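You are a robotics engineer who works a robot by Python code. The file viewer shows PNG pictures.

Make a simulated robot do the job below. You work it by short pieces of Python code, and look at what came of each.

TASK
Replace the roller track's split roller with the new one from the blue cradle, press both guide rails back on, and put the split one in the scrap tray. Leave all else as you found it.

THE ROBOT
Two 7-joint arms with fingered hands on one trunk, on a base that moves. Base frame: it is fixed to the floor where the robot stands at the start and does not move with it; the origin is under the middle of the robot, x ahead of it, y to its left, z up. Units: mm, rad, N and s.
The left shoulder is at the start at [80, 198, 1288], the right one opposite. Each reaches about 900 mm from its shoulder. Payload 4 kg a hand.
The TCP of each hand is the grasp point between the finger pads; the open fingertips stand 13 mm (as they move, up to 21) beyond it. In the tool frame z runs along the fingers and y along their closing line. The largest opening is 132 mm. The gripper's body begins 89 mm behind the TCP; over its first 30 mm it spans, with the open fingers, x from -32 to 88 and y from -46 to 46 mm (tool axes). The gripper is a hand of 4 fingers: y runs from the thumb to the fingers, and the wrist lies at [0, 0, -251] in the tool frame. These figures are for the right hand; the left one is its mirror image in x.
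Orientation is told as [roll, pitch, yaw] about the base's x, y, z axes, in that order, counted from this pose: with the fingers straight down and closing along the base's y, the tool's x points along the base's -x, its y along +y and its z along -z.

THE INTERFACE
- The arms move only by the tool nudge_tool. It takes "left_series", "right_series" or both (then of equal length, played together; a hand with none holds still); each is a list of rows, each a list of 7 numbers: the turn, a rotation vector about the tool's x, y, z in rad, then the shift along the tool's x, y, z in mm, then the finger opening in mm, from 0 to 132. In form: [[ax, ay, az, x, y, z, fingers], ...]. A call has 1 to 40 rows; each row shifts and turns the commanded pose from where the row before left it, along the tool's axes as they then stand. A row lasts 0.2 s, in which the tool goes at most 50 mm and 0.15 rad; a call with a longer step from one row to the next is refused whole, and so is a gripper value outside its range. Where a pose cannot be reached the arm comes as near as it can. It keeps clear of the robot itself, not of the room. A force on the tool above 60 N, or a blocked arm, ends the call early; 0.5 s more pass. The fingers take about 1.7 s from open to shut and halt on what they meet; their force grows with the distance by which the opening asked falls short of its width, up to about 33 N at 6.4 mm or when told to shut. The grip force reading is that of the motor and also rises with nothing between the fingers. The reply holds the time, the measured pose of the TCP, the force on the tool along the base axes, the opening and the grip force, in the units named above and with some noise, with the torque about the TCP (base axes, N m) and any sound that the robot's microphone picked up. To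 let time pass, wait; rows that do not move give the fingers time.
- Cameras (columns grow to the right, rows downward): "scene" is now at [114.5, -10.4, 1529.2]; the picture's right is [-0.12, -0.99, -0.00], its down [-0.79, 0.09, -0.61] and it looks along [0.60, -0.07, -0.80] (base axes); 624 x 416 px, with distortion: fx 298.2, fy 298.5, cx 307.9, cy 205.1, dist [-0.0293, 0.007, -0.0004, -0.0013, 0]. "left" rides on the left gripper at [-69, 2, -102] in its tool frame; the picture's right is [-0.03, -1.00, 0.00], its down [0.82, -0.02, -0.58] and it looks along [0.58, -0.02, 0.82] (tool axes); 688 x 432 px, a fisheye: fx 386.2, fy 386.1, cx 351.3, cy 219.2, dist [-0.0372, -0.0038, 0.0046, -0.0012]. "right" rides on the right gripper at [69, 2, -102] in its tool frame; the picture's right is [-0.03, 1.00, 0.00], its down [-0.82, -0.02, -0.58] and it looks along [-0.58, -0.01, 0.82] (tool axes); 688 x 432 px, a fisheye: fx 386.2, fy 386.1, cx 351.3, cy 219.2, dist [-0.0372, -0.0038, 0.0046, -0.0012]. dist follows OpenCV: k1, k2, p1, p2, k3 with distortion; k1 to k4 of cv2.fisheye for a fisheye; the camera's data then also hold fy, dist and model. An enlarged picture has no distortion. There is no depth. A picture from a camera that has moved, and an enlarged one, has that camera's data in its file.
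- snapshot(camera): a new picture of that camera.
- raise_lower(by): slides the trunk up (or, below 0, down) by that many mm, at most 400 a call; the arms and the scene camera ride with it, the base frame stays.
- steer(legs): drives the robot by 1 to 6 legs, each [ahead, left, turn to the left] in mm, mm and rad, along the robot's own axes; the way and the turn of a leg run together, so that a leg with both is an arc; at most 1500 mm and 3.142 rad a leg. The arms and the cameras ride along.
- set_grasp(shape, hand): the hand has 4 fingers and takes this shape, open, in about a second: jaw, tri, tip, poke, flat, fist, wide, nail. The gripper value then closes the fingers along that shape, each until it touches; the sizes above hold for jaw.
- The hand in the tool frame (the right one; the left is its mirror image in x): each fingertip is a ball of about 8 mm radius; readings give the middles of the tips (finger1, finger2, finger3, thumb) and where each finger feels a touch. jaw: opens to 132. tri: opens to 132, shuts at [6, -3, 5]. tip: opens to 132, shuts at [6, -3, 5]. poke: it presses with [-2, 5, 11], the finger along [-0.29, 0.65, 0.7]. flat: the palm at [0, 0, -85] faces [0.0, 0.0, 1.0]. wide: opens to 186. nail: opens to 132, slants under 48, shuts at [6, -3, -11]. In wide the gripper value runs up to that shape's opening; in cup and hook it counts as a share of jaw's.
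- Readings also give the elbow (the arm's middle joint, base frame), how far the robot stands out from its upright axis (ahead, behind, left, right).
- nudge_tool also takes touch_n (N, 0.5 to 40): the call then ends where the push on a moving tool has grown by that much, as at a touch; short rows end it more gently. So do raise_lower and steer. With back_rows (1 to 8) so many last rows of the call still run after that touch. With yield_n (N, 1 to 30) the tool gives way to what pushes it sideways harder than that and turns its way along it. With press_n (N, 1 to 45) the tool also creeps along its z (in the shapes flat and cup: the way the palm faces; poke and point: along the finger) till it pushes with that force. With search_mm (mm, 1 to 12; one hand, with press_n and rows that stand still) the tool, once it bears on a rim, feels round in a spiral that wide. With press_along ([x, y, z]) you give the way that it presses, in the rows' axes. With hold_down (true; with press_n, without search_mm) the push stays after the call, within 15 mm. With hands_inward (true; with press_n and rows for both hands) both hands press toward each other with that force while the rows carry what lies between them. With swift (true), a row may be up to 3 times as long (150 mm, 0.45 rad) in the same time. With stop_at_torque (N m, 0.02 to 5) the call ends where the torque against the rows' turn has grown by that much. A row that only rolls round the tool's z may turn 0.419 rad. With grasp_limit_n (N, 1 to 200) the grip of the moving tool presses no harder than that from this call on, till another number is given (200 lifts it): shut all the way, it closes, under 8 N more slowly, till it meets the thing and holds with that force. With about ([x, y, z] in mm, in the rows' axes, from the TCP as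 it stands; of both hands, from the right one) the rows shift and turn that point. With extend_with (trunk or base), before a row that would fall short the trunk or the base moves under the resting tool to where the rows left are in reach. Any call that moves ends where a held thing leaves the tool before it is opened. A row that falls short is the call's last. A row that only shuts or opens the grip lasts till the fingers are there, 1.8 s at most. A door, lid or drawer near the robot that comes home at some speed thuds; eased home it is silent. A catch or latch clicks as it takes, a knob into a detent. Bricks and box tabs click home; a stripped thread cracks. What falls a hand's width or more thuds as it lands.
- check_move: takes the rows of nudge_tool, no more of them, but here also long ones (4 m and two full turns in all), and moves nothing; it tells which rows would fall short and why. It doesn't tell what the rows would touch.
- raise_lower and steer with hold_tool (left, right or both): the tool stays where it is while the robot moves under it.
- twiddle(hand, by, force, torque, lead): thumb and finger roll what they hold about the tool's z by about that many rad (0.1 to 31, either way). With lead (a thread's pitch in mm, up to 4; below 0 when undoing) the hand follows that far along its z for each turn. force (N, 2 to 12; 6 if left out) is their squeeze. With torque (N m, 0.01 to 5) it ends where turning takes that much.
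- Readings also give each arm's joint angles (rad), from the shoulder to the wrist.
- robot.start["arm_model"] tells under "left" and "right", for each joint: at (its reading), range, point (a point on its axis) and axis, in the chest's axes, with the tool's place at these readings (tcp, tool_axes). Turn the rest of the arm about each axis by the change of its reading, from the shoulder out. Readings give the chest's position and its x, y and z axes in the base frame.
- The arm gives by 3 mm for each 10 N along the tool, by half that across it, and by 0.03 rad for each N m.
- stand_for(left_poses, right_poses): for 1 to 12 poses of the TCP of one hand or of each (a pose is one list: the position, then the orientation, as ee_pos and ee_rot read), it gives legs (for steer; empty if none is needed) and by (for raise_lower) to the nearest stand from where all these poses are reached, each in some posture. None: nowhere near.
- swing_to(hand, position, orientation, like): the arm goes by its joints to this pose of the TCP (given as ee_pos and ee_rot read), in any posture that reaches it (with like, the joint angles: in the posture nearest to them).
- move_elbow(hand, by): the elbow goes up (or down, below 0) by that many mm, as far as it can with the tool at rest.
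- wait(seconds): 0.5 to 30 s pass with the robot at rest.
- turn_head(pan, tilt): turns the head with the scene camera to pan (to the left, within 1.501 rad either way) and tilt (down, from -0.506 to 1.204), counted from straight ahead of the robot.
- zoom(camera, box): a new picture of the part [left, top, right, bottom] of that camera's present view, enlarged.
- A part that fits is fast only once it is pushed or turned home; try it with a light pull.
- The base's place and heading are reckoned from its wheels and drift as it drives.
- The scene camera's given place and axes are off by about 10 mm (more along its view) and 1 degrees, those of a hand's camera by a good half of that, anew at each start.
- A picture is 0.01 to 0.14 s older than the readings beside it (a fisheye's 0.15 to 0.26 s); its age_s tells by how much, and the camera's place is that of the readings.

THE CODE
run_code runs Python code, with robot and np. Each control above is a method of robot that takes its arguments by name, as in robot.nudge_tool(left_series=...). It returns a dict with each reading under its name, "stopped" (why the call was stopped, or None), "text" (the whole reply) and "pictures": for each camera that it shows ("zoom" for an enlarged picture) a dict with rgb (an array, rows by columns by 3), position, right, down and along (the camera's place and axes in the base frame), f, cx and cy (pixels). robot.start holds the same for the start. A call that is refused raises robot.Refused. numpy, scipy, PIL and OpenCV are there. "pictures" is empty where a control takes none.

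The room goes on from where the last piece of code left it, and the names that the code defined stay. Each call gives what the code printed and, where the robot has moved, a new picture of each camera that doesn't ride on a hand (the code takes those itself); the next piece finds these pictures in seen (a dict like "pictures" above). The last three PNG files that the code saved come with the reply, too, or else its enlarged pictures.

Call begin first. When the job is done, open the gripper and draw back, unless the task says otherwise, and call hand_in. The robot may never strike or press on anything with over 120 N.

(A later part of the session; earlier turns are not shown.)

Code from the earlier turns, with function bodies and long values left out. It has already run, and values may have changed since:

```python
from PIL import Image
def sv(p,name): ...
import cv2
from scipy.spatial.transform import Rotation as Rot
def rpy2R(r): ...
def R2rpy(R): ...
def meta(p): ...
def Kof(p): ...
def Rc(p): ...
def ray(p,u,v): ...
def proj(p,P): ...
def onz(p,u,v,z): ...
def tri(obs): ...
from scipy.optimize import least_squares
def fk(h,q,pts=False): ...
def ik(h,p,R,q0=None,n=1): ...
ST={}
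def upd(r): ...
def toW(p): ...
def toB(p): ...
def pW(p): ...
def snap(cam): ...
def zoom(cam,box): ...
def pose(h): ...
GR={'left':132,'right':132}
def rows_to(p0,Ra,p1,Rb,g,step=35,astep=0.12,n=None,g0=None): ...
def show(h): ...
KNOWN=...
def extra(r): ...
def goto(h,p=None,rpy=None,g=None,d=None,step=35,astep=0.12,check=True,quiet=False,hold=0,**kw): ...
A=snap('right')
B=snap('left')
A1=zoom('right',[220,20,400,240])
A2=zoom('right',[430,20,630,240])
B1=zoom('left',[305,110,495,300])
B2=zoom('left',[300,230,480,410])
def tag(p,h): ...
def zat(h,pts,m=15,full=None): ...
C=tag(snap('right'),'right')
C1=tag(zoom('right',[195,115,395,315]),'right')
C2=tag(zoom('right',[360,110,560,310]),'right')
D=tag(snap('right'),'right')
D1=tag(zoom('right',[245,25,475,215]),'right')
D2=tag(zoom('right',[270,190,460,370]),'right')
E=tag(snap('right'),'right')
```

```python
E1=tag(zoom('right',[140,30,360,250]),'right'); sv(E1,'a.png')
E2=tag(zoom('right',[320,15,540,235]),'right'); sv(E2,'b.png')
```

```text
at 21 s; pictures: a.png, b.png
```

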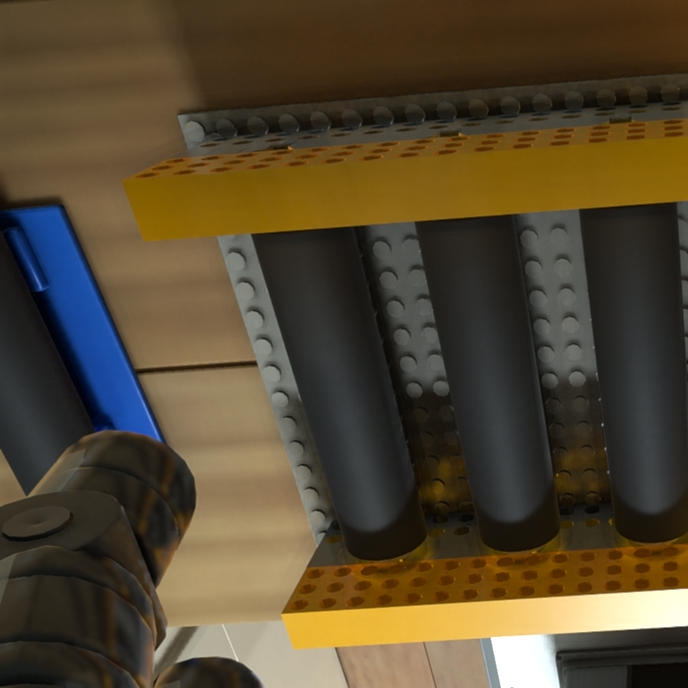

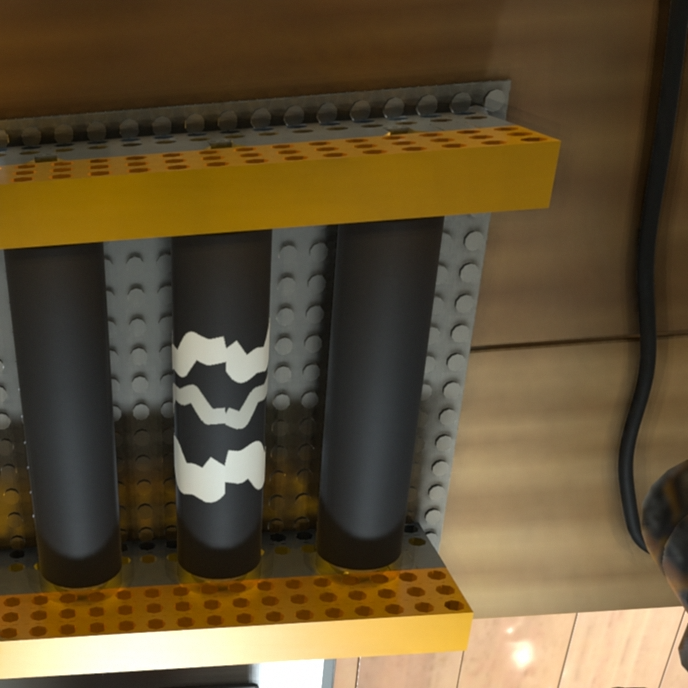

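```python
OBS=[]
def add(p,**k):
    for n,uv in k.items(): OBS.append((p,n,uv))
add(A1,NoR=(126,172),NiR=(137,233),FiR=(218,611),FoR=(223,649),PNR=(148,104))
add(A2,NoL=(329,245),NiL=(316,294),FiL=(224,594),FoL=(218,624),PNL=(276,194))
add(C1,NoR=(65,194),NiR=(79,251),FiR=(182,607),FoR=(189,644),PNR=(99,63))
add(C2,NoL=(560,196),NiL=(545,252),FiL=(441,593),FoL=(433,626),PNL=(504,76))
add(D1,FoR=(39,259),FiR=(101,255),NiR=(587,224),NoR=(648,222),PFR=(57,169),PNR=(617,132))
add(D2,FoL=(115,476),FiL=(164,474),NiL=(560,458),NoL=(609,456))
add(E1,FoL=(123,181),FiL=(143,240),NiL=(282,614),NoL=(294,648),PFL=(178,115))
add(E2,FoR=(560,140),FiR=(550,207),NiR=(473,611),NoR=(467,650),PFR=(511,80))
add(B1,NoL=(53,542),NiL=(106,542),FiL=(527,545),FoL=(579,545),PNL=(44,386),PFL=(553,389))
add(B2,NoR=(109,575),NiR=(145,574),FiR=(443,575),FoR=(480,575),NoL=(86,106),NiL=(139,106),FiL=(550,109),FoL=(601,109))
def corr(p,c):
    q=dict(p); R=Rc(p); q['position']=p['position']+R@c[3:]; R=R@Rot.from_rotvec(c[:3]).as_matrix()
    q['right'],q['down'],q['along']=R.T; return q
names=sorted({o[1] for o in OBS})
X0=np.array([tri([(p,*uv) for p,n,uv in OBS if n==nm])[0] for nm in names])
def res(x):
    c={'right':x[:6],'left':x[6:12]}; X=x[12:].reshape(-1,3); r=[]
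    for p,n,uv in OBS:
        w=1 if p['hand']=='right' else 0.3
        r+=list(w*(proj(corr(p,c[p['hand']]),X[names.index(n)])[0]-uv)/3)
    return np.r_[r,x[:3]/0.012,x[3:6]/6,x[6:9]/0.012,x[9:12]/6]
s=least_squares(res,np.r_[np.zeros(12),X0.ravel()],x_scale=np.r_[[.01]*3,[5]*3,[.01]*3,[5]*3,[5]*X0.size])
CAL={'right':s.x[:6],'left':s.x[6:12]}; PT=dict(zip(names,s.x[12:].reshape(-1,3)))
print(np.round(s.x[:12],4).tolist()); 
for n in names: print(n,PT[n])
print(np.round(s.fun[:-12]*3,0))
cov=np.linalg.inv(s.jac.T@s.jac); print(np.sqrt(np.diag(cov))[:18].round(3).tolist())
for p in (A,A1,A2,C,C1,D,D1,D2,E,E1): print(p['tR'].T@(p['position']-p['tp']))
```

```text
[-0.0045, -0.0042, 0.022, -3.6326, -5.8376, -9.57, 0.0135, -0.0, 0.0099, 1.2303, 9.7573, 4.5502]
FiL [528.03 110.75 859.97]
FiR [529.98 -97.47 853.33]
FoL [540.08 110.79 860.27]
FoR [542.8  -97.4  853.65]
NiL [428.31 110.48 860.45]
NiR [428.27 -97.93 852.9 ]
NoL [416.01 110.54 860.13]
NoR [415.62 -97.59 852.89]
PFL [544.84 120.35 807.33]
PFR [ 548.99 -103.43  800.63]
PNL [413.05 120.82 804.58]
PNR [ 409.76 -104.87  798.78]
[ -2.   1.  -0.   1.   7.   1.  10.   1.  -0.  -1.   3. -10.   2.  -9.   7.  -4.   5.  -5.   2.  -4.  -2.   3.   0.   3.   8.   2.  12.   1.   0.   1.  -5.
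   1.  -5.   0.   5.   0.   5.   0.  -2.   2.  -4. -10.  -4.  -9.   1.  -4.   2.  -4.  -5.  -2.  -0.  -0.  -7.   1.  -9.   0. -10.   3. -10.   3.   6.   0.
   8.   1.  -2.   3.  -2.   3.  -0.  -0.   7.   9.   2.   9.  -6.   2. -10.   0.  -3.   4.  -1.   1.  -1.   2.   1.   1.   1.   1.   2.  -2.  -1.   0.  -2.
  -2.  -1.  -2.   0.  -2.   1.  -2.  -0.   1.  -1.   1.   1.   1.   1.   1.]
[0.003, 0.005, 0.004, 1.27, 2.721, 3.718, 0.008, 0.009, 0.008, 2.973, 3.307, 4.086, 0.706, 0.783, 4.654, 0.622, 0.587, 4.653]
[  67.76    0.45 -101.77]
[  67.76    0.45 -101.77]
[  67.76    0.45 -101.77]
[  69.3     1.47 -102.86]
[  69.3     1.47 -102.86]
[  69.02    2.22 -102.68]
[  69.02    2.22 -102.68]
[  69.02    2.22 -102.68]
[  70.71    1.73 -103.25]
[  70.71    1.73 -103.25]
at 21 s; pictures: none, as the robot has not moved
```

```python
def model(t):
    cx,cy,zt,yaw,wo,wi,hl,pw,pl,hz=t; R=Rot.from_euler('z',yaw).as_matrix(); M={}
    for a,sx in (('N',-1),('F',1)):
        for e,sy in (('L',1),('R',-1)):
            M[a+'o'+e]=[sx*wo,sy*hl,0]; M[a+'i'+e]=[sx*wi,sy*hl,0]; M['P'+a+e]=[sx*pw,sy*pl,-hz]
    return {k:R@np.array(v)+[cx,cy,zt] for k,v in M.items()}
def vkey(p): return (p['hand'],)+tuple(np.round(p['tp'],0))
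def fit():
    V=sorted({vkey(o[0]) for o in OBS})
    def res(x):
        c={'right':x[:6],'left':x[6:12]}; M=model(x[12:22]); e=x[22:].reshape(-1,6); r=[]
        for p,n,uv in OBS:
            r+=list((proj(corr(p,c[p['hand']]+e[V.index(vkey(p))]),M[n])[0]-uv)/1.0)
        return np.r_[r,x[:3]/0.012,x[3:6]/6,x[6:9]/0.012,x[9:12]/6,(e/[.004,.004,.004,1,1,1]).ravel()]
    x0=np.r_[np.zeros(12),479,6,857,0,62,50,104,68,112,52,np.zeros(6*len(V))]
    s=least_squares(res,x0,x_scale='jac')
    print(np.round(s.x[:12],4).tolist()); print(np.round(s.x[12:22],3).tolist())
    for v,e in zip(V,s.x[22:].reshape(-1,6)): print(v[0],np.array(v[1:]),np.round(e,4).tolist())
    print(np.round(s.fun[:2*len(OBS)],0))
    cov=np.linalg.inv(s.jac.T@s.jac); print(np.sqrt(np.diag(cov))[:22].round(3).tolist())
    return s
s=fit()
```

```text
[0.0061, -0.0035, 0.0096, -3.2422, -4.5662, -6.2313, 0.0019, -0.0003, 0.0025, 0.6679, -1.3188, 2.6328]
[479.444, 9.864, 852.169, 0.011, 62.882, 50.361, 105.199, 68.538, 113.342, 53.647]
left [438. 251. 985.] [0.0002, -0.0, 0.0003, 0.0186, -0.0366, 0.0731]
right [389.   0. 956.] [-0.0025, 0.0095, -0.0167, -1.1079, -0.4161, -0.241]
right [447. -18. 986.] [0.0001, 0.0113, -0.016, 0.703, -0.0053, -0.3954]
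right [483. -71. 964.] [0.0016, -0.0084, 0.0127, -0.2359, 0.8555, 0.4638]
right [499.  -1. 965.] [0.0016, -0.0128, 0.0211, 0.5507, -0.5609, -0.0005]
[-0.  0.  1.  0. -2.  1.  1. -1. -0.  1.  1. -1. -1. -1.  1.  1. -1. -0.  1. -1. -1. -0.  1. -0. -1.  1.  2. -1. -0. -0. -1.  1. -2. -1.  2.  1. -0.  1.  1.
 -1.  1. -0. -2.  0.  0.  1.  1. -1.  1. -1. -1.  0.  1.  0.  0.  0. -1.  0. -1. -0. -1. -1.  1.  1. -1. -1. -0.  1.  0. -1.  1.  1. -1.  0.  1.  0. -0. -1.
 -1.  1.  0.  0. -0.  0.  0. -0.  0.  0. -0.  0. -0.  1.  0. -1.  1.  0. -0.  0. -1.  0.  0. -0. -1. -0.  0. -1.  0. -0.]
[0.002, 0.005, 0.006, 1.143, 2.892, 3.626, 0.004, 0.006, 0.007, 2.66, 4.302, 4.362, 0.635, 0.669, 5.224, 0.007, 0.839, 0.673, 1.396, 0.912, 1.506, 0.741]
at 21 s; pictures: none, as the robot has not moved
```

```python
upd(robot.wait(seconds=1)); show('right')
E1b=tag(zoom('right',[140,30,360,250]),'right'); sv(E1b,'a.png')
E2b=tag(zoom('right',[320,15,540,235]),'right'); sv(E2b,'b.png')
print(meta(E1));print(meta(E1b))
```

```text
right p [498.62  -1.12 964.7 ] rpy [0.003, 0.002, 3.14] F [ 0.67 -0.52  0.1 ] T [-0.02 -0.    0.  ] w 131.9 gf 0.1 stop None
{'position': array([ 569.4 ,   -1.75, 1068.  ]), 'right': array([-0.02, -1.  ,  0.01]), 'down': array([-0.82,  0.02,  0.58]), 'along': array([-0.58,  0.01, -0.82]), 'f': 956.5, 'cx': 664.4, 'cy': 598.3, 'age_s': 0.24, 'tp': array([498.89,  -0.88, 964.6 ]), 'tR': array([[ 1.  ,  0.  ,  0.  ],
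       [ 0.  , -1.  , -0.01],
       [ 0.  ,  0.01, -1.  ]]), 'hand': 'right'}
{'position': array([ 568.58,   -2.45, 1068.3 ]), 'right': array([-0.03, -1.  ,  0.  ]), 'down': array([-0.82,  0.02,  0.58]), 'along': array([-0.58,  0.01, -0.82]), 'f': 956.5, 'cx': 664.4, 'cy': 598.3, 'age_s': 0.237, 'tp': array([498.62,  -1.12, 964.7 ]), 'tR': array([[ 1., -0.,  0.],
       [-0., -1., -0.],
       [ 0.,  0., -1.]]), 'hand': 'right'}
at 22 s; pictures: scene, a.png, b.png
```

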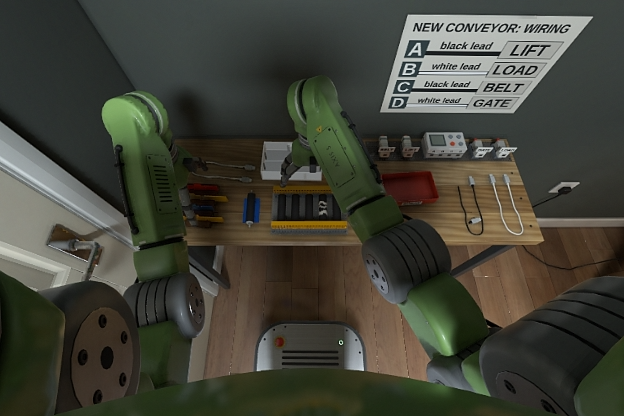

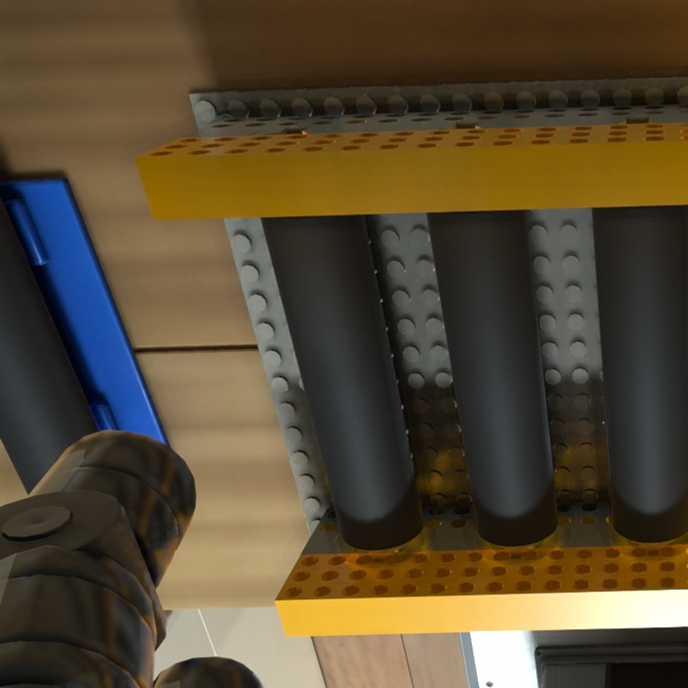

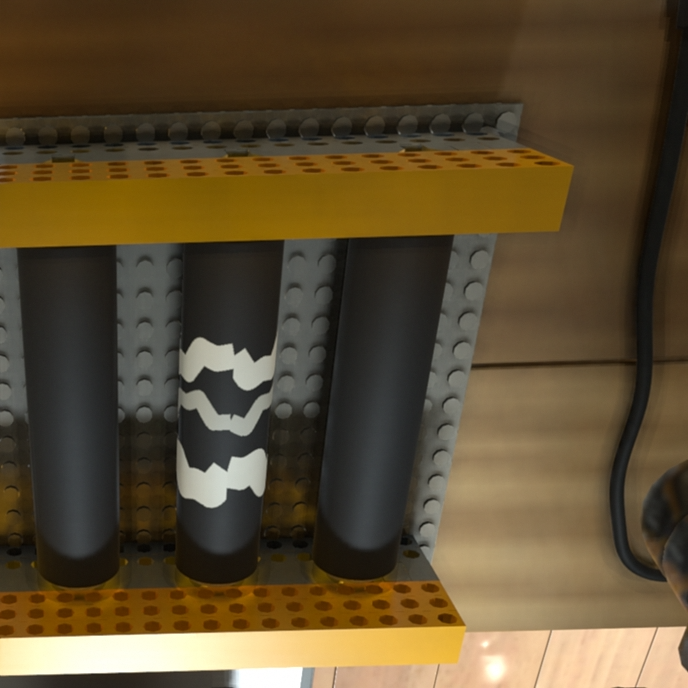

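```python
def rest(t=0.8): return upd(robot.wait(seconds=t))
OBS=[]
add(E1b,FoL=(136,157),FiL=(154,219),NiL=(275,601),NoL=(285,635),PFL=(190,93))
add(E2b,FoR=(573,166),FiR=(561,231),NiR=(465,626),NoR=(458,662),PFR=(523,102))
goto('right',[480,-70,965],[0,0,np.pi/2]); rest()
D1=tag(zoom('right',[245,25,475,215]),'right'); sv(D1,'a.png')
D2=tag(zoom('right',[270,190,460,370]),'right'); sv(D2,'b.png')
```

```text
right p [481.25 -70.09 965.2 ] rpy [-0.003, 0.0, 1.573] F [ 0.46 -0.45 -0.4 ] T [-0.05 -0.02  0.01] w 131.9 gf 0.0 stop None
   >> right joints allow a turn about the tool's z of: [4.014, -2.443]
at 26 s; pictures: scene, a.png, b.png
```

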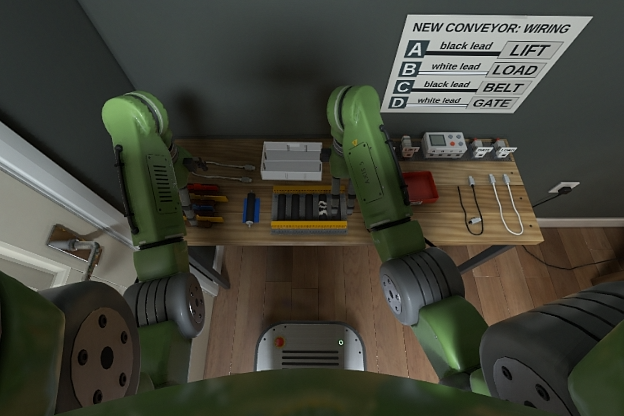

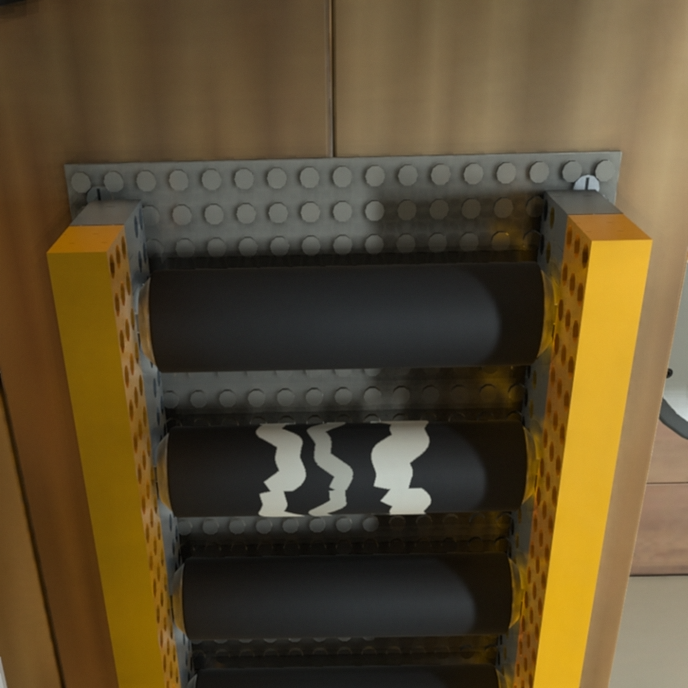

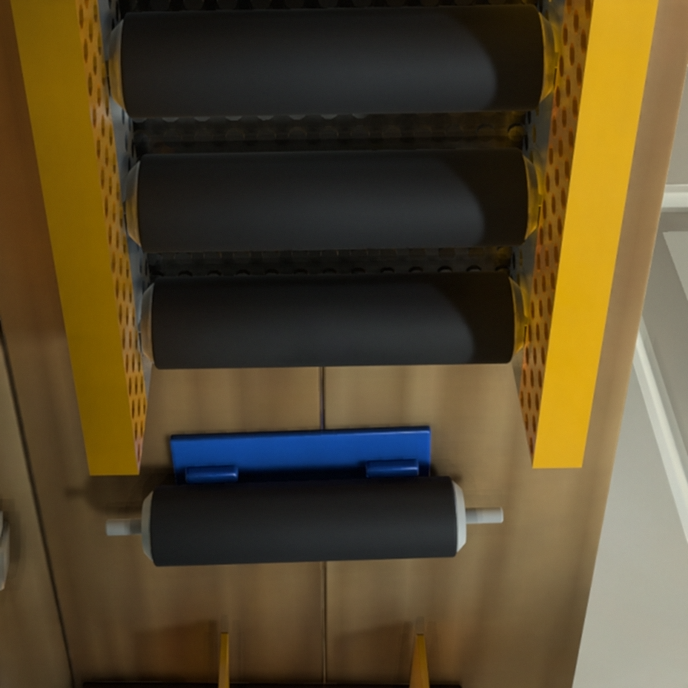

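```python
goto('right',[360,0,925],[0,0,0]); rest()
C=tag(snap('right'),'right'); sv(C,'c.png')
C1=tag(zoom('right',[175,150,395,370]),'right'); sv(C1,'a.png')
C2=tag(zoom('right',[350,150,570,370]),'right'); sv(C2,'b.png')
```

```text
right p [359.31   1.42 924.2 ] rpy [-0.003, 0.0, 0.002] F [ 0.27  0.23 -0.3 ] T [-0.01  0.01  0.01] w 131.9 gf 0.1 stop None
   >> right joints allow a turn about the tool's z of: [2.094, -4.363]
at 31 s; pictures: scene, c.png, a.png, b.png
```

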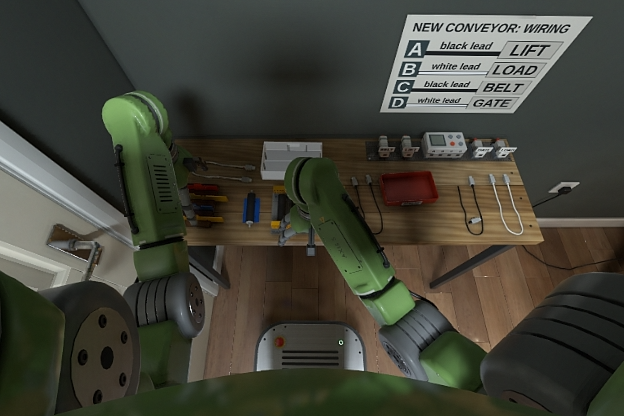

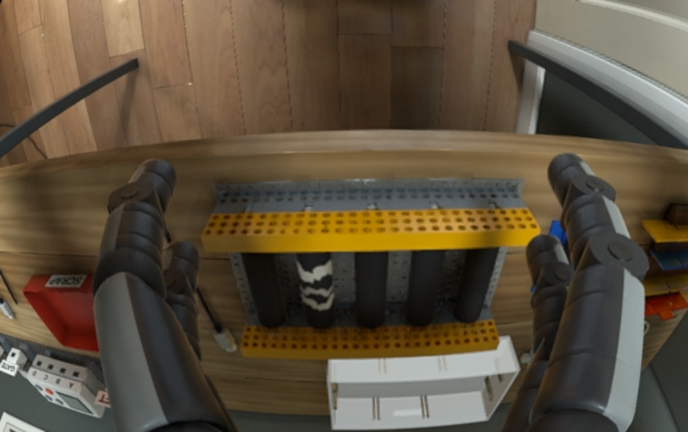

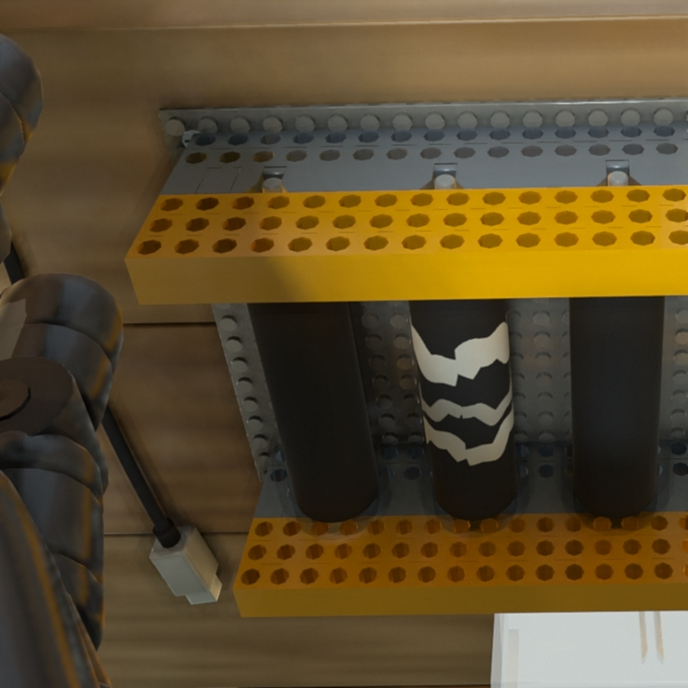

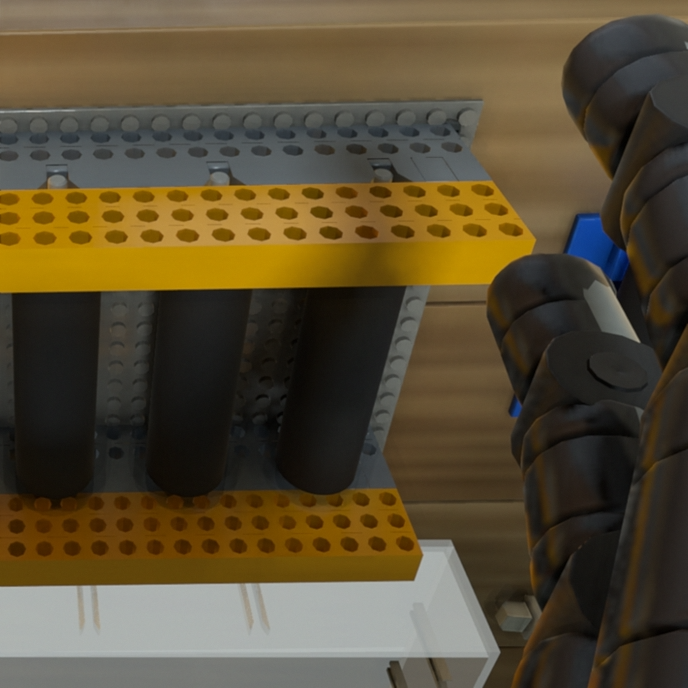

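```python
add(D1,FoR=(47,253),FiR=(107,251),NiR=(591,240),NoR=(653,239),PFR=(65,164),PNR=(622,151))
add(D2,FoL=(89,474),FiL=(138,474),NiL=(533,467),NoL=(582,467))
add(C1,NoR=(125,259),NiR=(138,304),FiR=(233,587),FoR=(241,616),PNR=(158,109))
add(C2,NoL=(535,239),FiL=(423,553),FoL=(415,580),PNL=(485,100))
goto('right',[420,0,975],[0,0,0])
goto('right',[465,0,965],[0,0.5,0]); rest()
G=tag(snap('right'),'right'); sv(G,'c.png'); print(meta(G))
```

```text
right p [421.85  -1.81 973.8 ] rpy [0.003, 0.001, -0.004] F [-0.54  0.34  0.  ] T [-0.02  0.03  0.  ] w 131.9 gf 0.0 stop None
   >> right joints allow a turn about the tool's z of: [2.094, -4.189]
right p [463.93  -0.77 965.5 ] rpy [-0.004, 0.5, -0.004] F [ 0.16  0.32 -0.4 ] T [-0.04  0.01 -0.02] w 131.9 gf 0.1 stop None
   >> right joints allow a turn about the tool's z of: [2.269, -3.84]
{'position': array([ 452.62,    2.  , 1087.7 ]), 'right': array([ 0.02,  1.  , -0.02]), 'down': array([ 0.99, -0.02,  0.12]), 'along': array([ 0.12, -0.02, -0.99]), 'f': 386.2, 'cx': 351.3, 'cy': 219.2, 'fy': 386.1, 'dist': array([-0.04, -0.  ,  0.  , -0.  ]), 'model': 'fisheye', 'age_s': 0.234, 'tp': array([463.72,  -0.69, 965.5 ]), 'tR': array([[-0.88,  0.  , -0.48],
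       [ 0.  ,  1.  , -0.  ],
       [ 0.48, -0.  , -0.88]]), 'hand': 'right'}
at 34 s; pictures: scene, c.png
```

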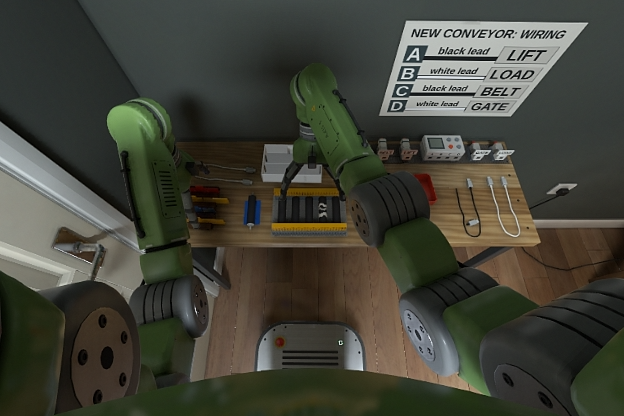

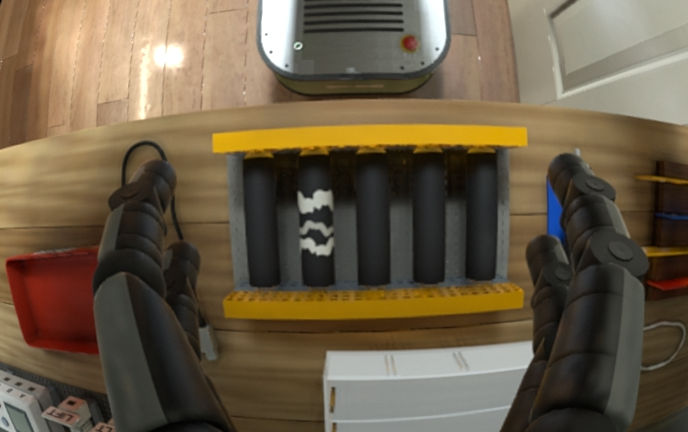

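```python
G1=tag(zoom('right',[200,120,410,330]),'right'); sv(G1,'a.png')
G2=tag(zoom('right',[335,115,545,325]),'right'); sv(G2,'b.png')
```

```text
at 34 s; pictures: a.png, b.png
```

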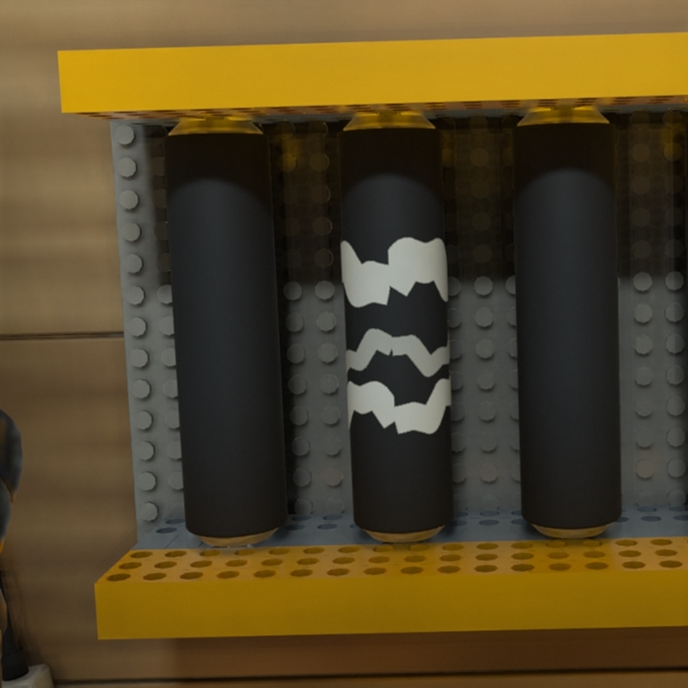

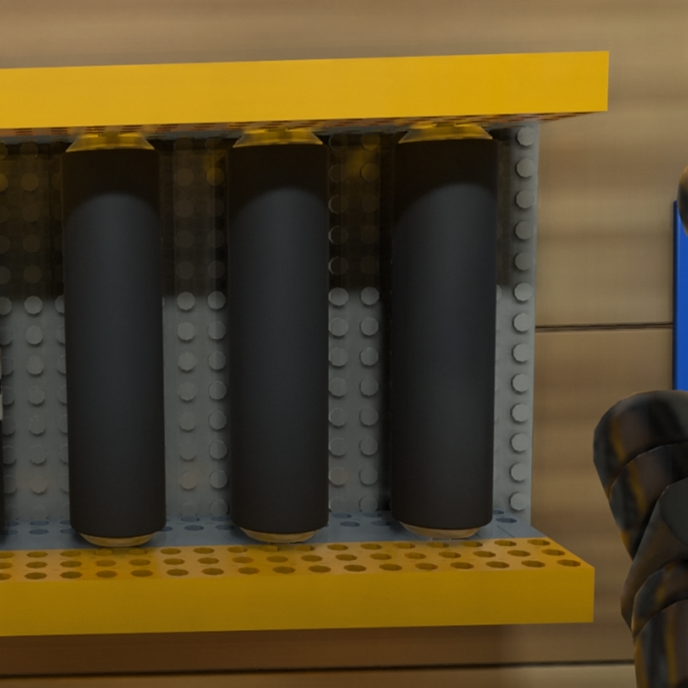

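```python
add(G1,NoR=(57,51),NiR=(61,113),FiR=(95,584),FoR=(98,639))
add(G2,NoL=(609,51),NiL=(608,110),FiL=(595,568),FoL=(594,622))
s=fit()
CAL={'right':s.x[:6],'left':np.zeros(6)}; TM=s.x[12:22]; M=model(TM)
for k in M: print(k,M[k])
```

```text
[0.0053, 0.0054, -0.0024, -5.5393, -4.3164, -4.5834, 0.0, -0.0, 0.0, 0.0, 0.0, 0.0]
[478.538, 8.351, 854.85, 0.006, 61.688, 49.482, 103.142, 67.423, 111.105, 52.182]
right [359.   1. 924.] [-0.0028, 0.0, 0.0002, -0.2022, 0.1712, 0.5811]
right [464.  -1. 966.] [0.0002, -0.0001, 0.0012, -0.1984, 0.1542, -0.203]
right [481. -70. 965.] [0.0008, 0.0005, -0.0, 0.9578, 0.0297, -0.5705]
right [499.  -1. 965.] [0.0023, 0.0002, -0.0015, -0.711, -0.4749, 0.065]
[-1.  0.  1.  0. -0. -1.  1.  1. -1. -1.  1. -0. -2. -1.  1. -0. -0.  1.  0.  1.  0. -1. -0. -0.  1.  0. -1.  0. -1. -0. -0.  0.  1.  1.  1. -0. -1.  1. -1.
 -0. -1. -1.  1. -0. -0.  1.  1. -1.  0.  0.  1.  0.  0.  1. -1. -0. -1. -0.  0.  0.  0. -0. -1. -0.  0.  0.  0. -0. -0.  0.  0.  0. -0. -0.]
[0.002, 0.004, 0.006, 1.058, 1.451, 4.578, 0.012, 0.012, 0.012, 6.0, 6.0, 6.0, 0.788, 0.647, 2.686, 0.007, 0.932, 0.75, 1.559, 1.021, 1.683, 0.831]
NoL [416.2  111.1  854.85]
NiL [428.4  111.18 854.85]
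PNL [410.41 119.03 802.67]
NoR [417.5  -95.18 854.85]
NiR [429.71 -95.1  854.85]
PNR [ 411.82 -103.18  802.67]
FoL [539.57 111.88 854.85]
FiL [527.37 111.8  854.85]
PFL [545.26 119.88 802.67]
FoR [540.88 -94.4  854.85]
FiR [528.67 -94.47 854.85]
PFR [ 546.66 -102.32  802.67]
at 34 s; pictures: none, as the robot has not moved
```

```python
def fit2():
    V=sorted({vkey(o[0]) for o in OBS})
    def res(x):
        M=model(x[6:16]); e=x[16:].reshape(-1,6); r=[]
        for p,n,uv in OBS:
            r+=list((proj(corr(p,x[:6]+e[V.index(vkey(p))]),M[n])[0]-uv)/1.0)
        return np.r_[r,x[:3]/0.008,x[3:6]/5,(x[12:15]-[104,68,112])/0.2,(e/[.002,.002,.002,.5,.5,.5]).ravel()]
    x0=np.r_[np.zeros(6),479,6,857,0,62,50,104,68,112,52,np.zeros(6*len(V))]
    s=least_squares(res,x0,x_scale='jac')
    print(np.round(s.x[:6],4).tolist()); print(np.round(s.x[6:16],4).tolist())
    cov=np.linalg.inv(s.jac.T@s.jac); print(np.sqrt(np.diag(cov))[:16].round(3).tolist())
    return s
s=fit2(); CAL['right']=s.x[:6]; TM=s.x[6:16]; M=model(TM)
def cc(p): return corr(p,CAL[p['hand']])
def circ(img,p,c,r,col=(0,255,0)):
    v=c-p['position']; v/=np.linalg.norm(v); a=np.cross(v,[0.3,0.5,0.8]); a/=np.linalg.norm(a); b=np.cross(v,a)
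    t=np.linspace(0,2*np.pi,40); uv=proj(p,c+r*(np.outer(np.cos(t),a)+np.outer(np.sin(t),b)))
    cv2.polylines(img,[np.round(uv*8).astype(np.int32)],True,col,1,cv2.LINE_AA,3)
for nm,box in (('a.png',[100,140,260,300]),('b.png',[490,140,650,300])):
    Z=tag(zoom('right',box),'right'); im=np.clip(Z['rgb'].astype(float)*1.6,0,255).astype(np.uint8).copy()
    for t in ST['right_fingertips']:
        circ(im,cc(Z),Z['tp']+Z['tR']@np.array(t),8); circ(im,Z,Z['tp']+Z['tR']@np.array(t),8,(255,0,0))
    Image.fromarray(im).save(nm)
```

```text
[0.0053, 0.0059, -0.0033, -5.7321, -4.2573, -6.7846]
[478.6281, 8.4835, 855.0406, 0.0075, 62.1884, 49.8835, 103.9983, 67.9732, 112.0168, 52.5981]
[0.001, 0.003, 0.004, 0.727, 0.878, 1.414, 0.364, 0.372, 1.561, 0.005, 0.103, 0.092, 0.136, 0.123, 0.15, 0.268]
at 34 s; pictures: a.png, b.png
```

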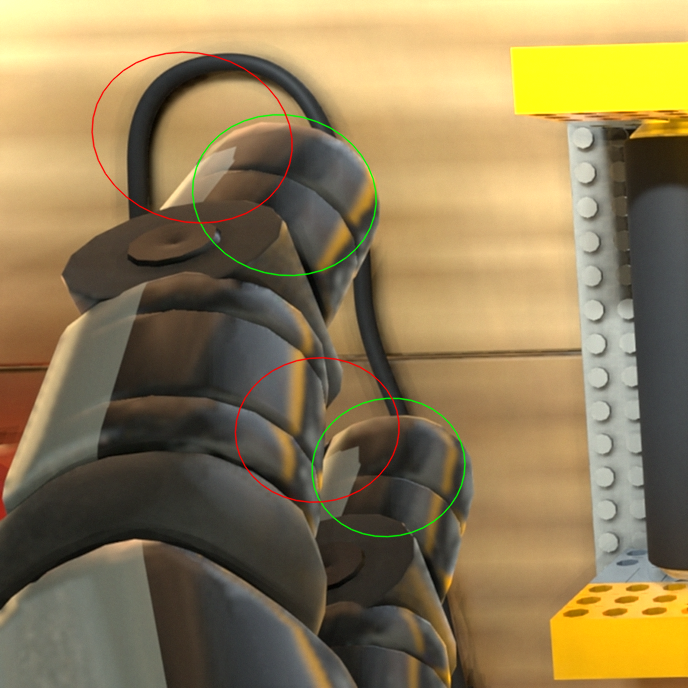

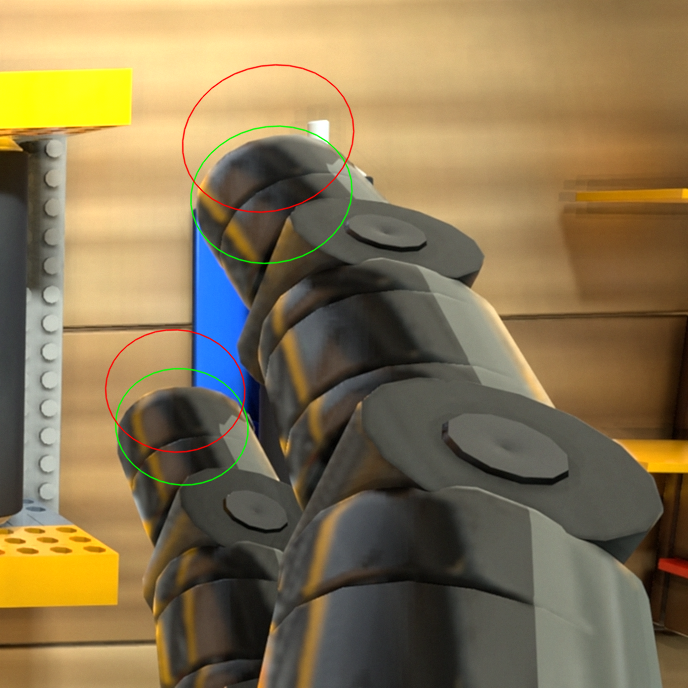

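```python
def onpl(p,u,v,P0,n):
    o,d=ray(p,u,v); n=np.array(n,float); return o+d*((np.array(P0)-o)@n)/(d@n)
nx=[np.cos(TM[3]),np.sin(TM[3]),0]
for p,uv in ((C1,(274,186)),(C1,(445,182)),(C1,(618,179)),(C2,(57,183)),(C2,(219,179)),(C2,(383,177)),(C1,(445,164)),(C1,(434,170)),(C1,(456,170)),(C1,(420,189)),(C1,(470,188))):
    print(uv,onpl(cc(p),*uv,M['NoL'],nx))
for u in (175,280,345,448,518,618): print(u,onz(cc(G1),u,300,826))
print('table edge',onz(cc(C1),400,20,801))
goto('right',[465,0,975],[0,0,0])
goto('right',[470,90,940],[0,0,np.pi/2],g=24,hold=3); rest()
print(ST['right_fingertips'])
L=tag(snap('left'),'left'); sv(L,'a.png')
Z=zat('left',[[420,90,930],[520,90,1030],[420,60,930],[520,110,930]],full=L); sv(Z,'b.png')
Z=tag(snap('right'),'right'); sv(Z,'c.png')
```

```text
(274, 186) [417.03 -70.66 827.93]
(445, 182) [416.73 -31.37 827.65]
(618, 179) [416.44   8.24 827.8 ]
(57, 183) [416.44   8.15 828.08]
(219, 179) [416.15  47.72 827.7 ]
(383, 177) [415.85  87.39 828.23]
(445, 164) [416.74 -32.07 819.96]
(434, 170) [416.76 -34.41 822.47]
(456, 170) [416.72 -29.26 822.66]
(420, 189) [416.78 -36.81 830.34]
(470, 188) [416.69 -25.44 830.33]
175 [470.99 -82.97 826.  ]
280 [471.45 -58.39 826.  ]
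345 [471.74 -43.19 826.  ]
448 [472.19 -19.15 826.  ]
518 [472.5   -2.84 826.  ]
618 [472.94  20.43 826.  ]
table edge [388.62 -42.15 801.  ]
right p [464.53   1.72 974.7 ] rpy [-0.002, -0.001, 0.003] F [-0.52  0.94  0.  ] T [ 0.03 -0.01 -0.01] w 131.9 gf 0.0 stop None
   >> right joints allow a turn about the tool's z of: [2.269, -4.189]
right p [469.79  90.09 941.5 ] rpy [0.006, 0.0, 1.566] F [-0.1  -0.01 -0.2 ] T [0.02 0.03 0.  ] w 25.6 gf 0.0 stop None
   >> left_mean force: [-0.08, -0.19, -0.17]
   >> right_mean force: [-0.15, 0.46, 0.23]
   >> right joints allow a turn about the tool's z of: [3.316, -2.967]
[[17.8, 20.4, 5.5], [-17.8, 19.7, 6.1], [-18.6, -20.2, 5.1], [17.9, -19.5, 4.9]]
at 40 s; pictures: scene, a.png, b.png, c.png
```

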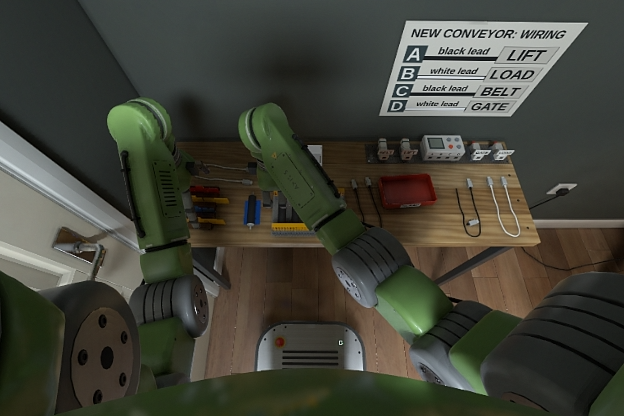

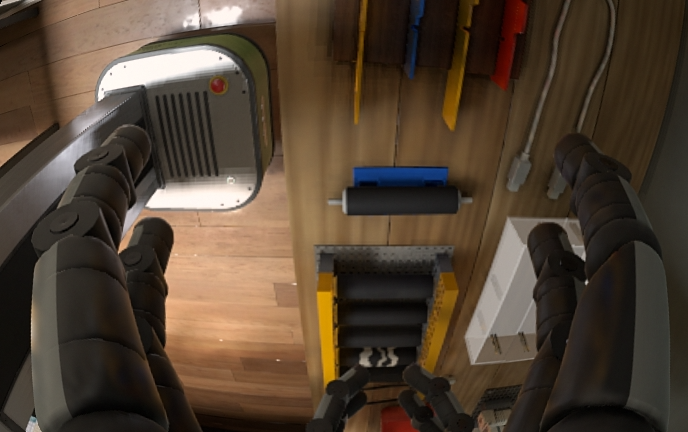

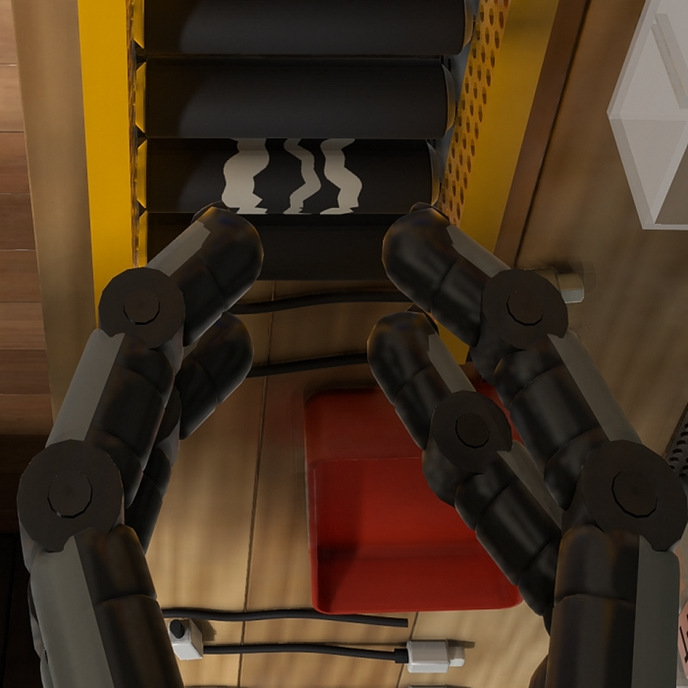

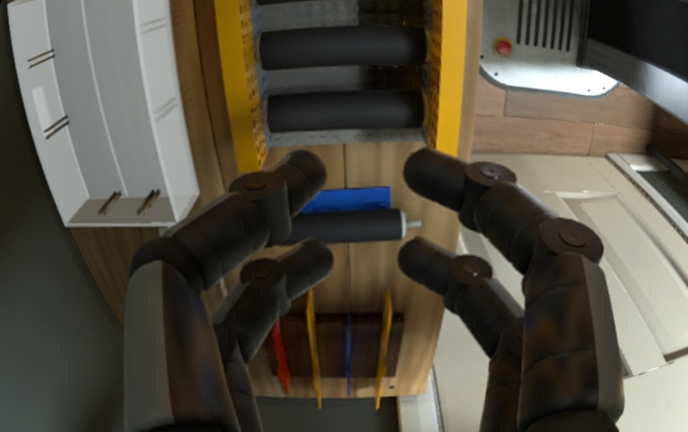

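```python
Z=cc(Z)
def tl(p,P): return p['tR'].T@(P-p['tp'])
for uv in ((257,187),(491,174),(571,238)):
    print(uv,tl(Z,onpl(Z,*uv,Z['tp']+Z['tR']@[27,0,0],Z['tR'][:,0])))
ims=[]
for sh in ('tip','wide','tri'):
    upd(robot.set_grasp(shape=sh,hand='right')); goto('right',g=24,hold=2); rest()
    print(sh,ST['right_fingertips'])
    Zs=tag(zoom('right',[120,100,620,400]),'right'); 
    Zl=zoom('left',[290,330,490,432])
    a=np.array(Image.fromarray(snap('right')['rgb'])); b=np.array(Image.fromarray(Zl['rgb']).resize((432,432)))
    Image.fromarray(np.hstack([a,b])).save(sh+'.png')
```

```text
(257, 187) [ 27.   -31.15 -20.43]
(491, 174) [ 27.    32.76 -15.01]
(571, 238) [ 27.    44.06 -45.02]
right p [469.91  90.   941.5 ] rpy [0.006, 0.0, 1.566] F [-0.61  0.03  0.2 ] T [-0.02 -0.    0.  ] w 22.5 gf 0.1 stop None
   >> left_mean force: [0.18, -0.12, -0.1]
   >> right_mean force: [-0.01, 0.01, 0.03]
   >> right joints allow a turn about the tool's z of: [3.316, -2.967]
tip [[18.1, 19.8, 5.8], [-17.9, 19.1, 6.2], [-18.3, -20.2, 5.3], [17.3, -19.7, 5.3]]
right p [469.91  90.   941.5 ] rpy [0.006, 0.0, 1.566] F [-0.11  0.09  0.3 ] T [0.02 0.03 0.01] w 25.2 gf 0.1 stop None
   >> left_mean force: [-0.2, 0.07, 0.18]
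   >> right_mean force: [0.03, 0.01, -0.11]
   >> right joints allow a turn about the tool's z of: [3.316, -2.967]
wide [[17.2, 20.4, 5.2], [-18.0, 20.4, 5.4], [-17.6, -20.5, 5.5], [17.9, -19.6, 5.7]]
right p [469.91  90.   941.5 ] rpy [0.006, 0.0, 1.566] F [0.4  0.85 0.3 ] T [ 0.05 -0.02  0.  ] w 24.3 gf 0.0 stop None
   >> left_mean force: [-0.03, -0.28, 0.04]
   >> right_mean force: [0.02, -0.04, -0.12]
   >> right joints allow a turn about the tool's z of: [3.316, -2.967]
tri [[17.5, 20.1, 5.1], [-17.8, 20.2, 4.6], [-18.4, -20.2, 4.4], [18.2, -19.9, 5.4]]
at 54 s; pictures: scene, tip.png, wide.png, tri.png
```

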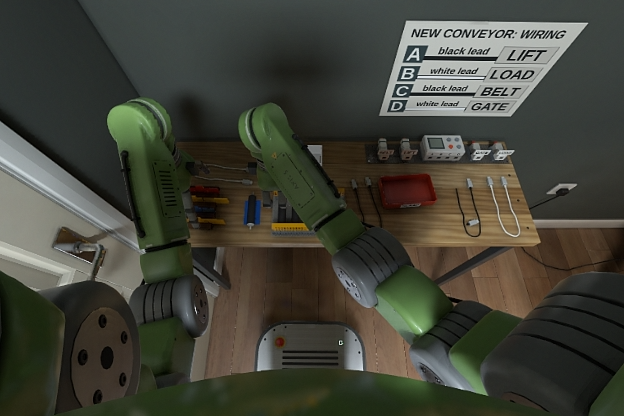

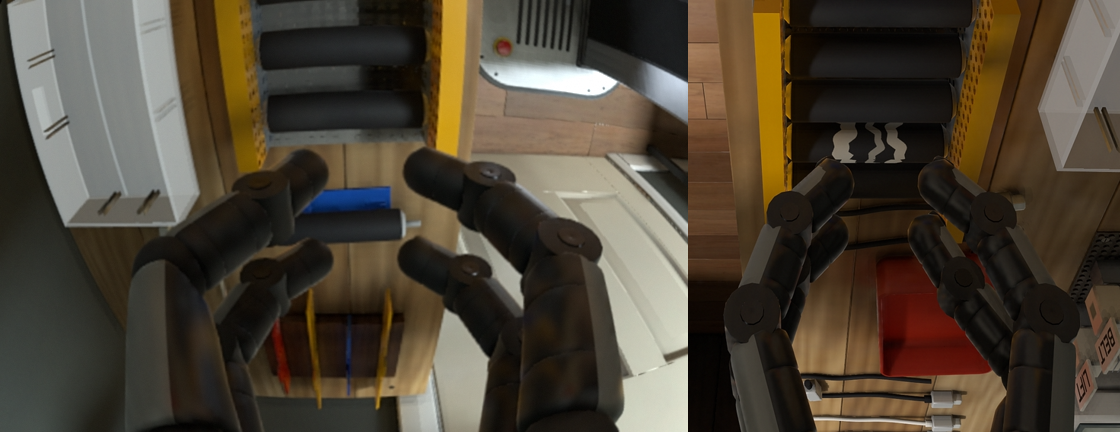

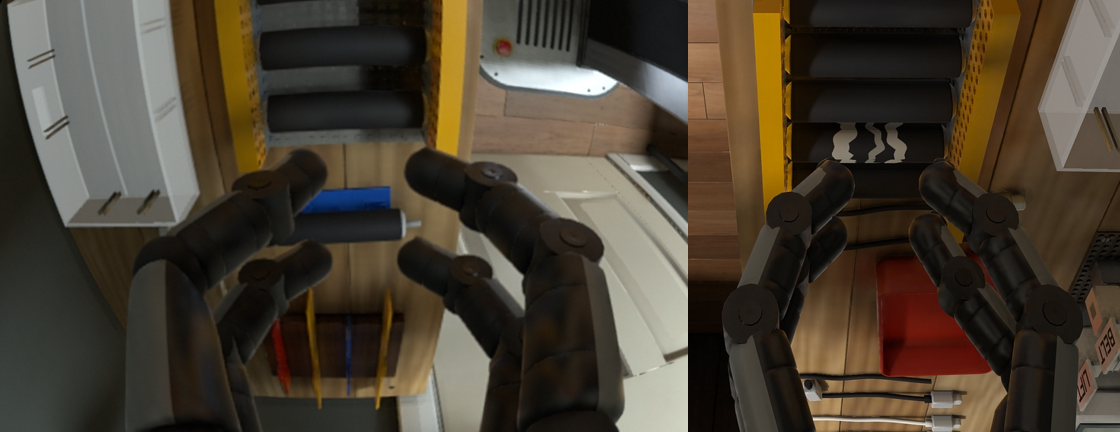

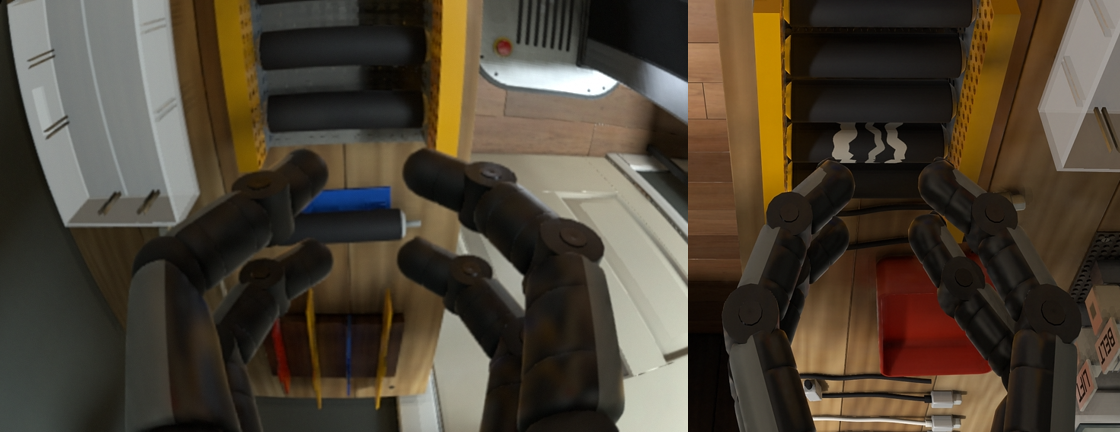

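```python
upd(robot.set_grasp(shape='jaw',hand='right')); GR['right']=132
TY=0.0075
KNOWN=KNOWN+('left_mean','right joints allow','left joints allow')
def fine(h,p,rpy,tol=0.6,n=3,**kw):
    Rb=rpy if np.ndim(rpy)==2 else rpy2R(rpy)
    for i in range(n):
        goto(h,p,Rb,quiet=True,**kw); rest(0.5)
        p0,Ra=pose(h)
        if np.linalg.norm(p0-p)<tol and np.linalg.norm(Rot.from_matrix(Ra.T@Rb).as_rotvec())<0.004: break
    show(h)
NC=(M['NoL']+M['NiL']+M['NoR']+M['NiR'])/4; FC=(M['FoL']+M['FiL']+M['FoR']+M['FiR'])/4; print(NC,FC)
goto('right',[NC[0],NC[1],920],[0,0,np.pi/2+TY],g=36,hold=3)
fine('right',[NC[0],NC[1],875],[0,0,np.pi/2+TY],step=15)
def ovl(Z,segs,gain=1.0,col=(0,255,0)):
    im=np.clip(Z['rgb'].astype(float)*gain,0,255).astype(np.uint8).copy(); p=cc(Z) if 'hand' in Z else Z
    for a,b in segs:
        uv=proj(p,np.linspace(a,b,12)); cv2.polylines(im,[np.round(uv*8).astype(np.int32)],False,col,1,cv2.LINE_AA,3)
    return Image.fromarray(im)
def railsegs(a): return [(M[a+'oL'],M[a+'oR']),(M[a+'iL'],M[a+'iR']),(M[a+'oL'],M[a+'iL']),(M[a+'oR'],M[a+'iR'])]
Z=tag(snap('right'),'right'); ovl(Z,railsegs('N')+railsegs('F')).save('a.png')
Z=tag(zoom('right',[230,60,490,360]),'right'); ovl(Z,railsegs('N')+railsegs('F')).save('b.png')
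```

```text
[422.59   8.07 855.04] [534.66   8.9  855.04]
right p [422.82   6.06 919.  ] rpy [-0.003, -0.004, 1.583] F [ 0.27 -0.57  0.6 ] T [ 0.04 -0.02  0.02] w 43.9 gf 7.4 stop None
   >> right_mean force: [-0.39, -0.54, -0.15]
right p [422.79   8.78 875.4 ] rpy [0.001, 0.002, 1.579] F [-0.06 -0.31 -0.7 ] T [ 0.02 -0.01 -0.01] w 35.2 gf 0.0 stop None
at 61 s; pictures: scene, a.png, b.png
```

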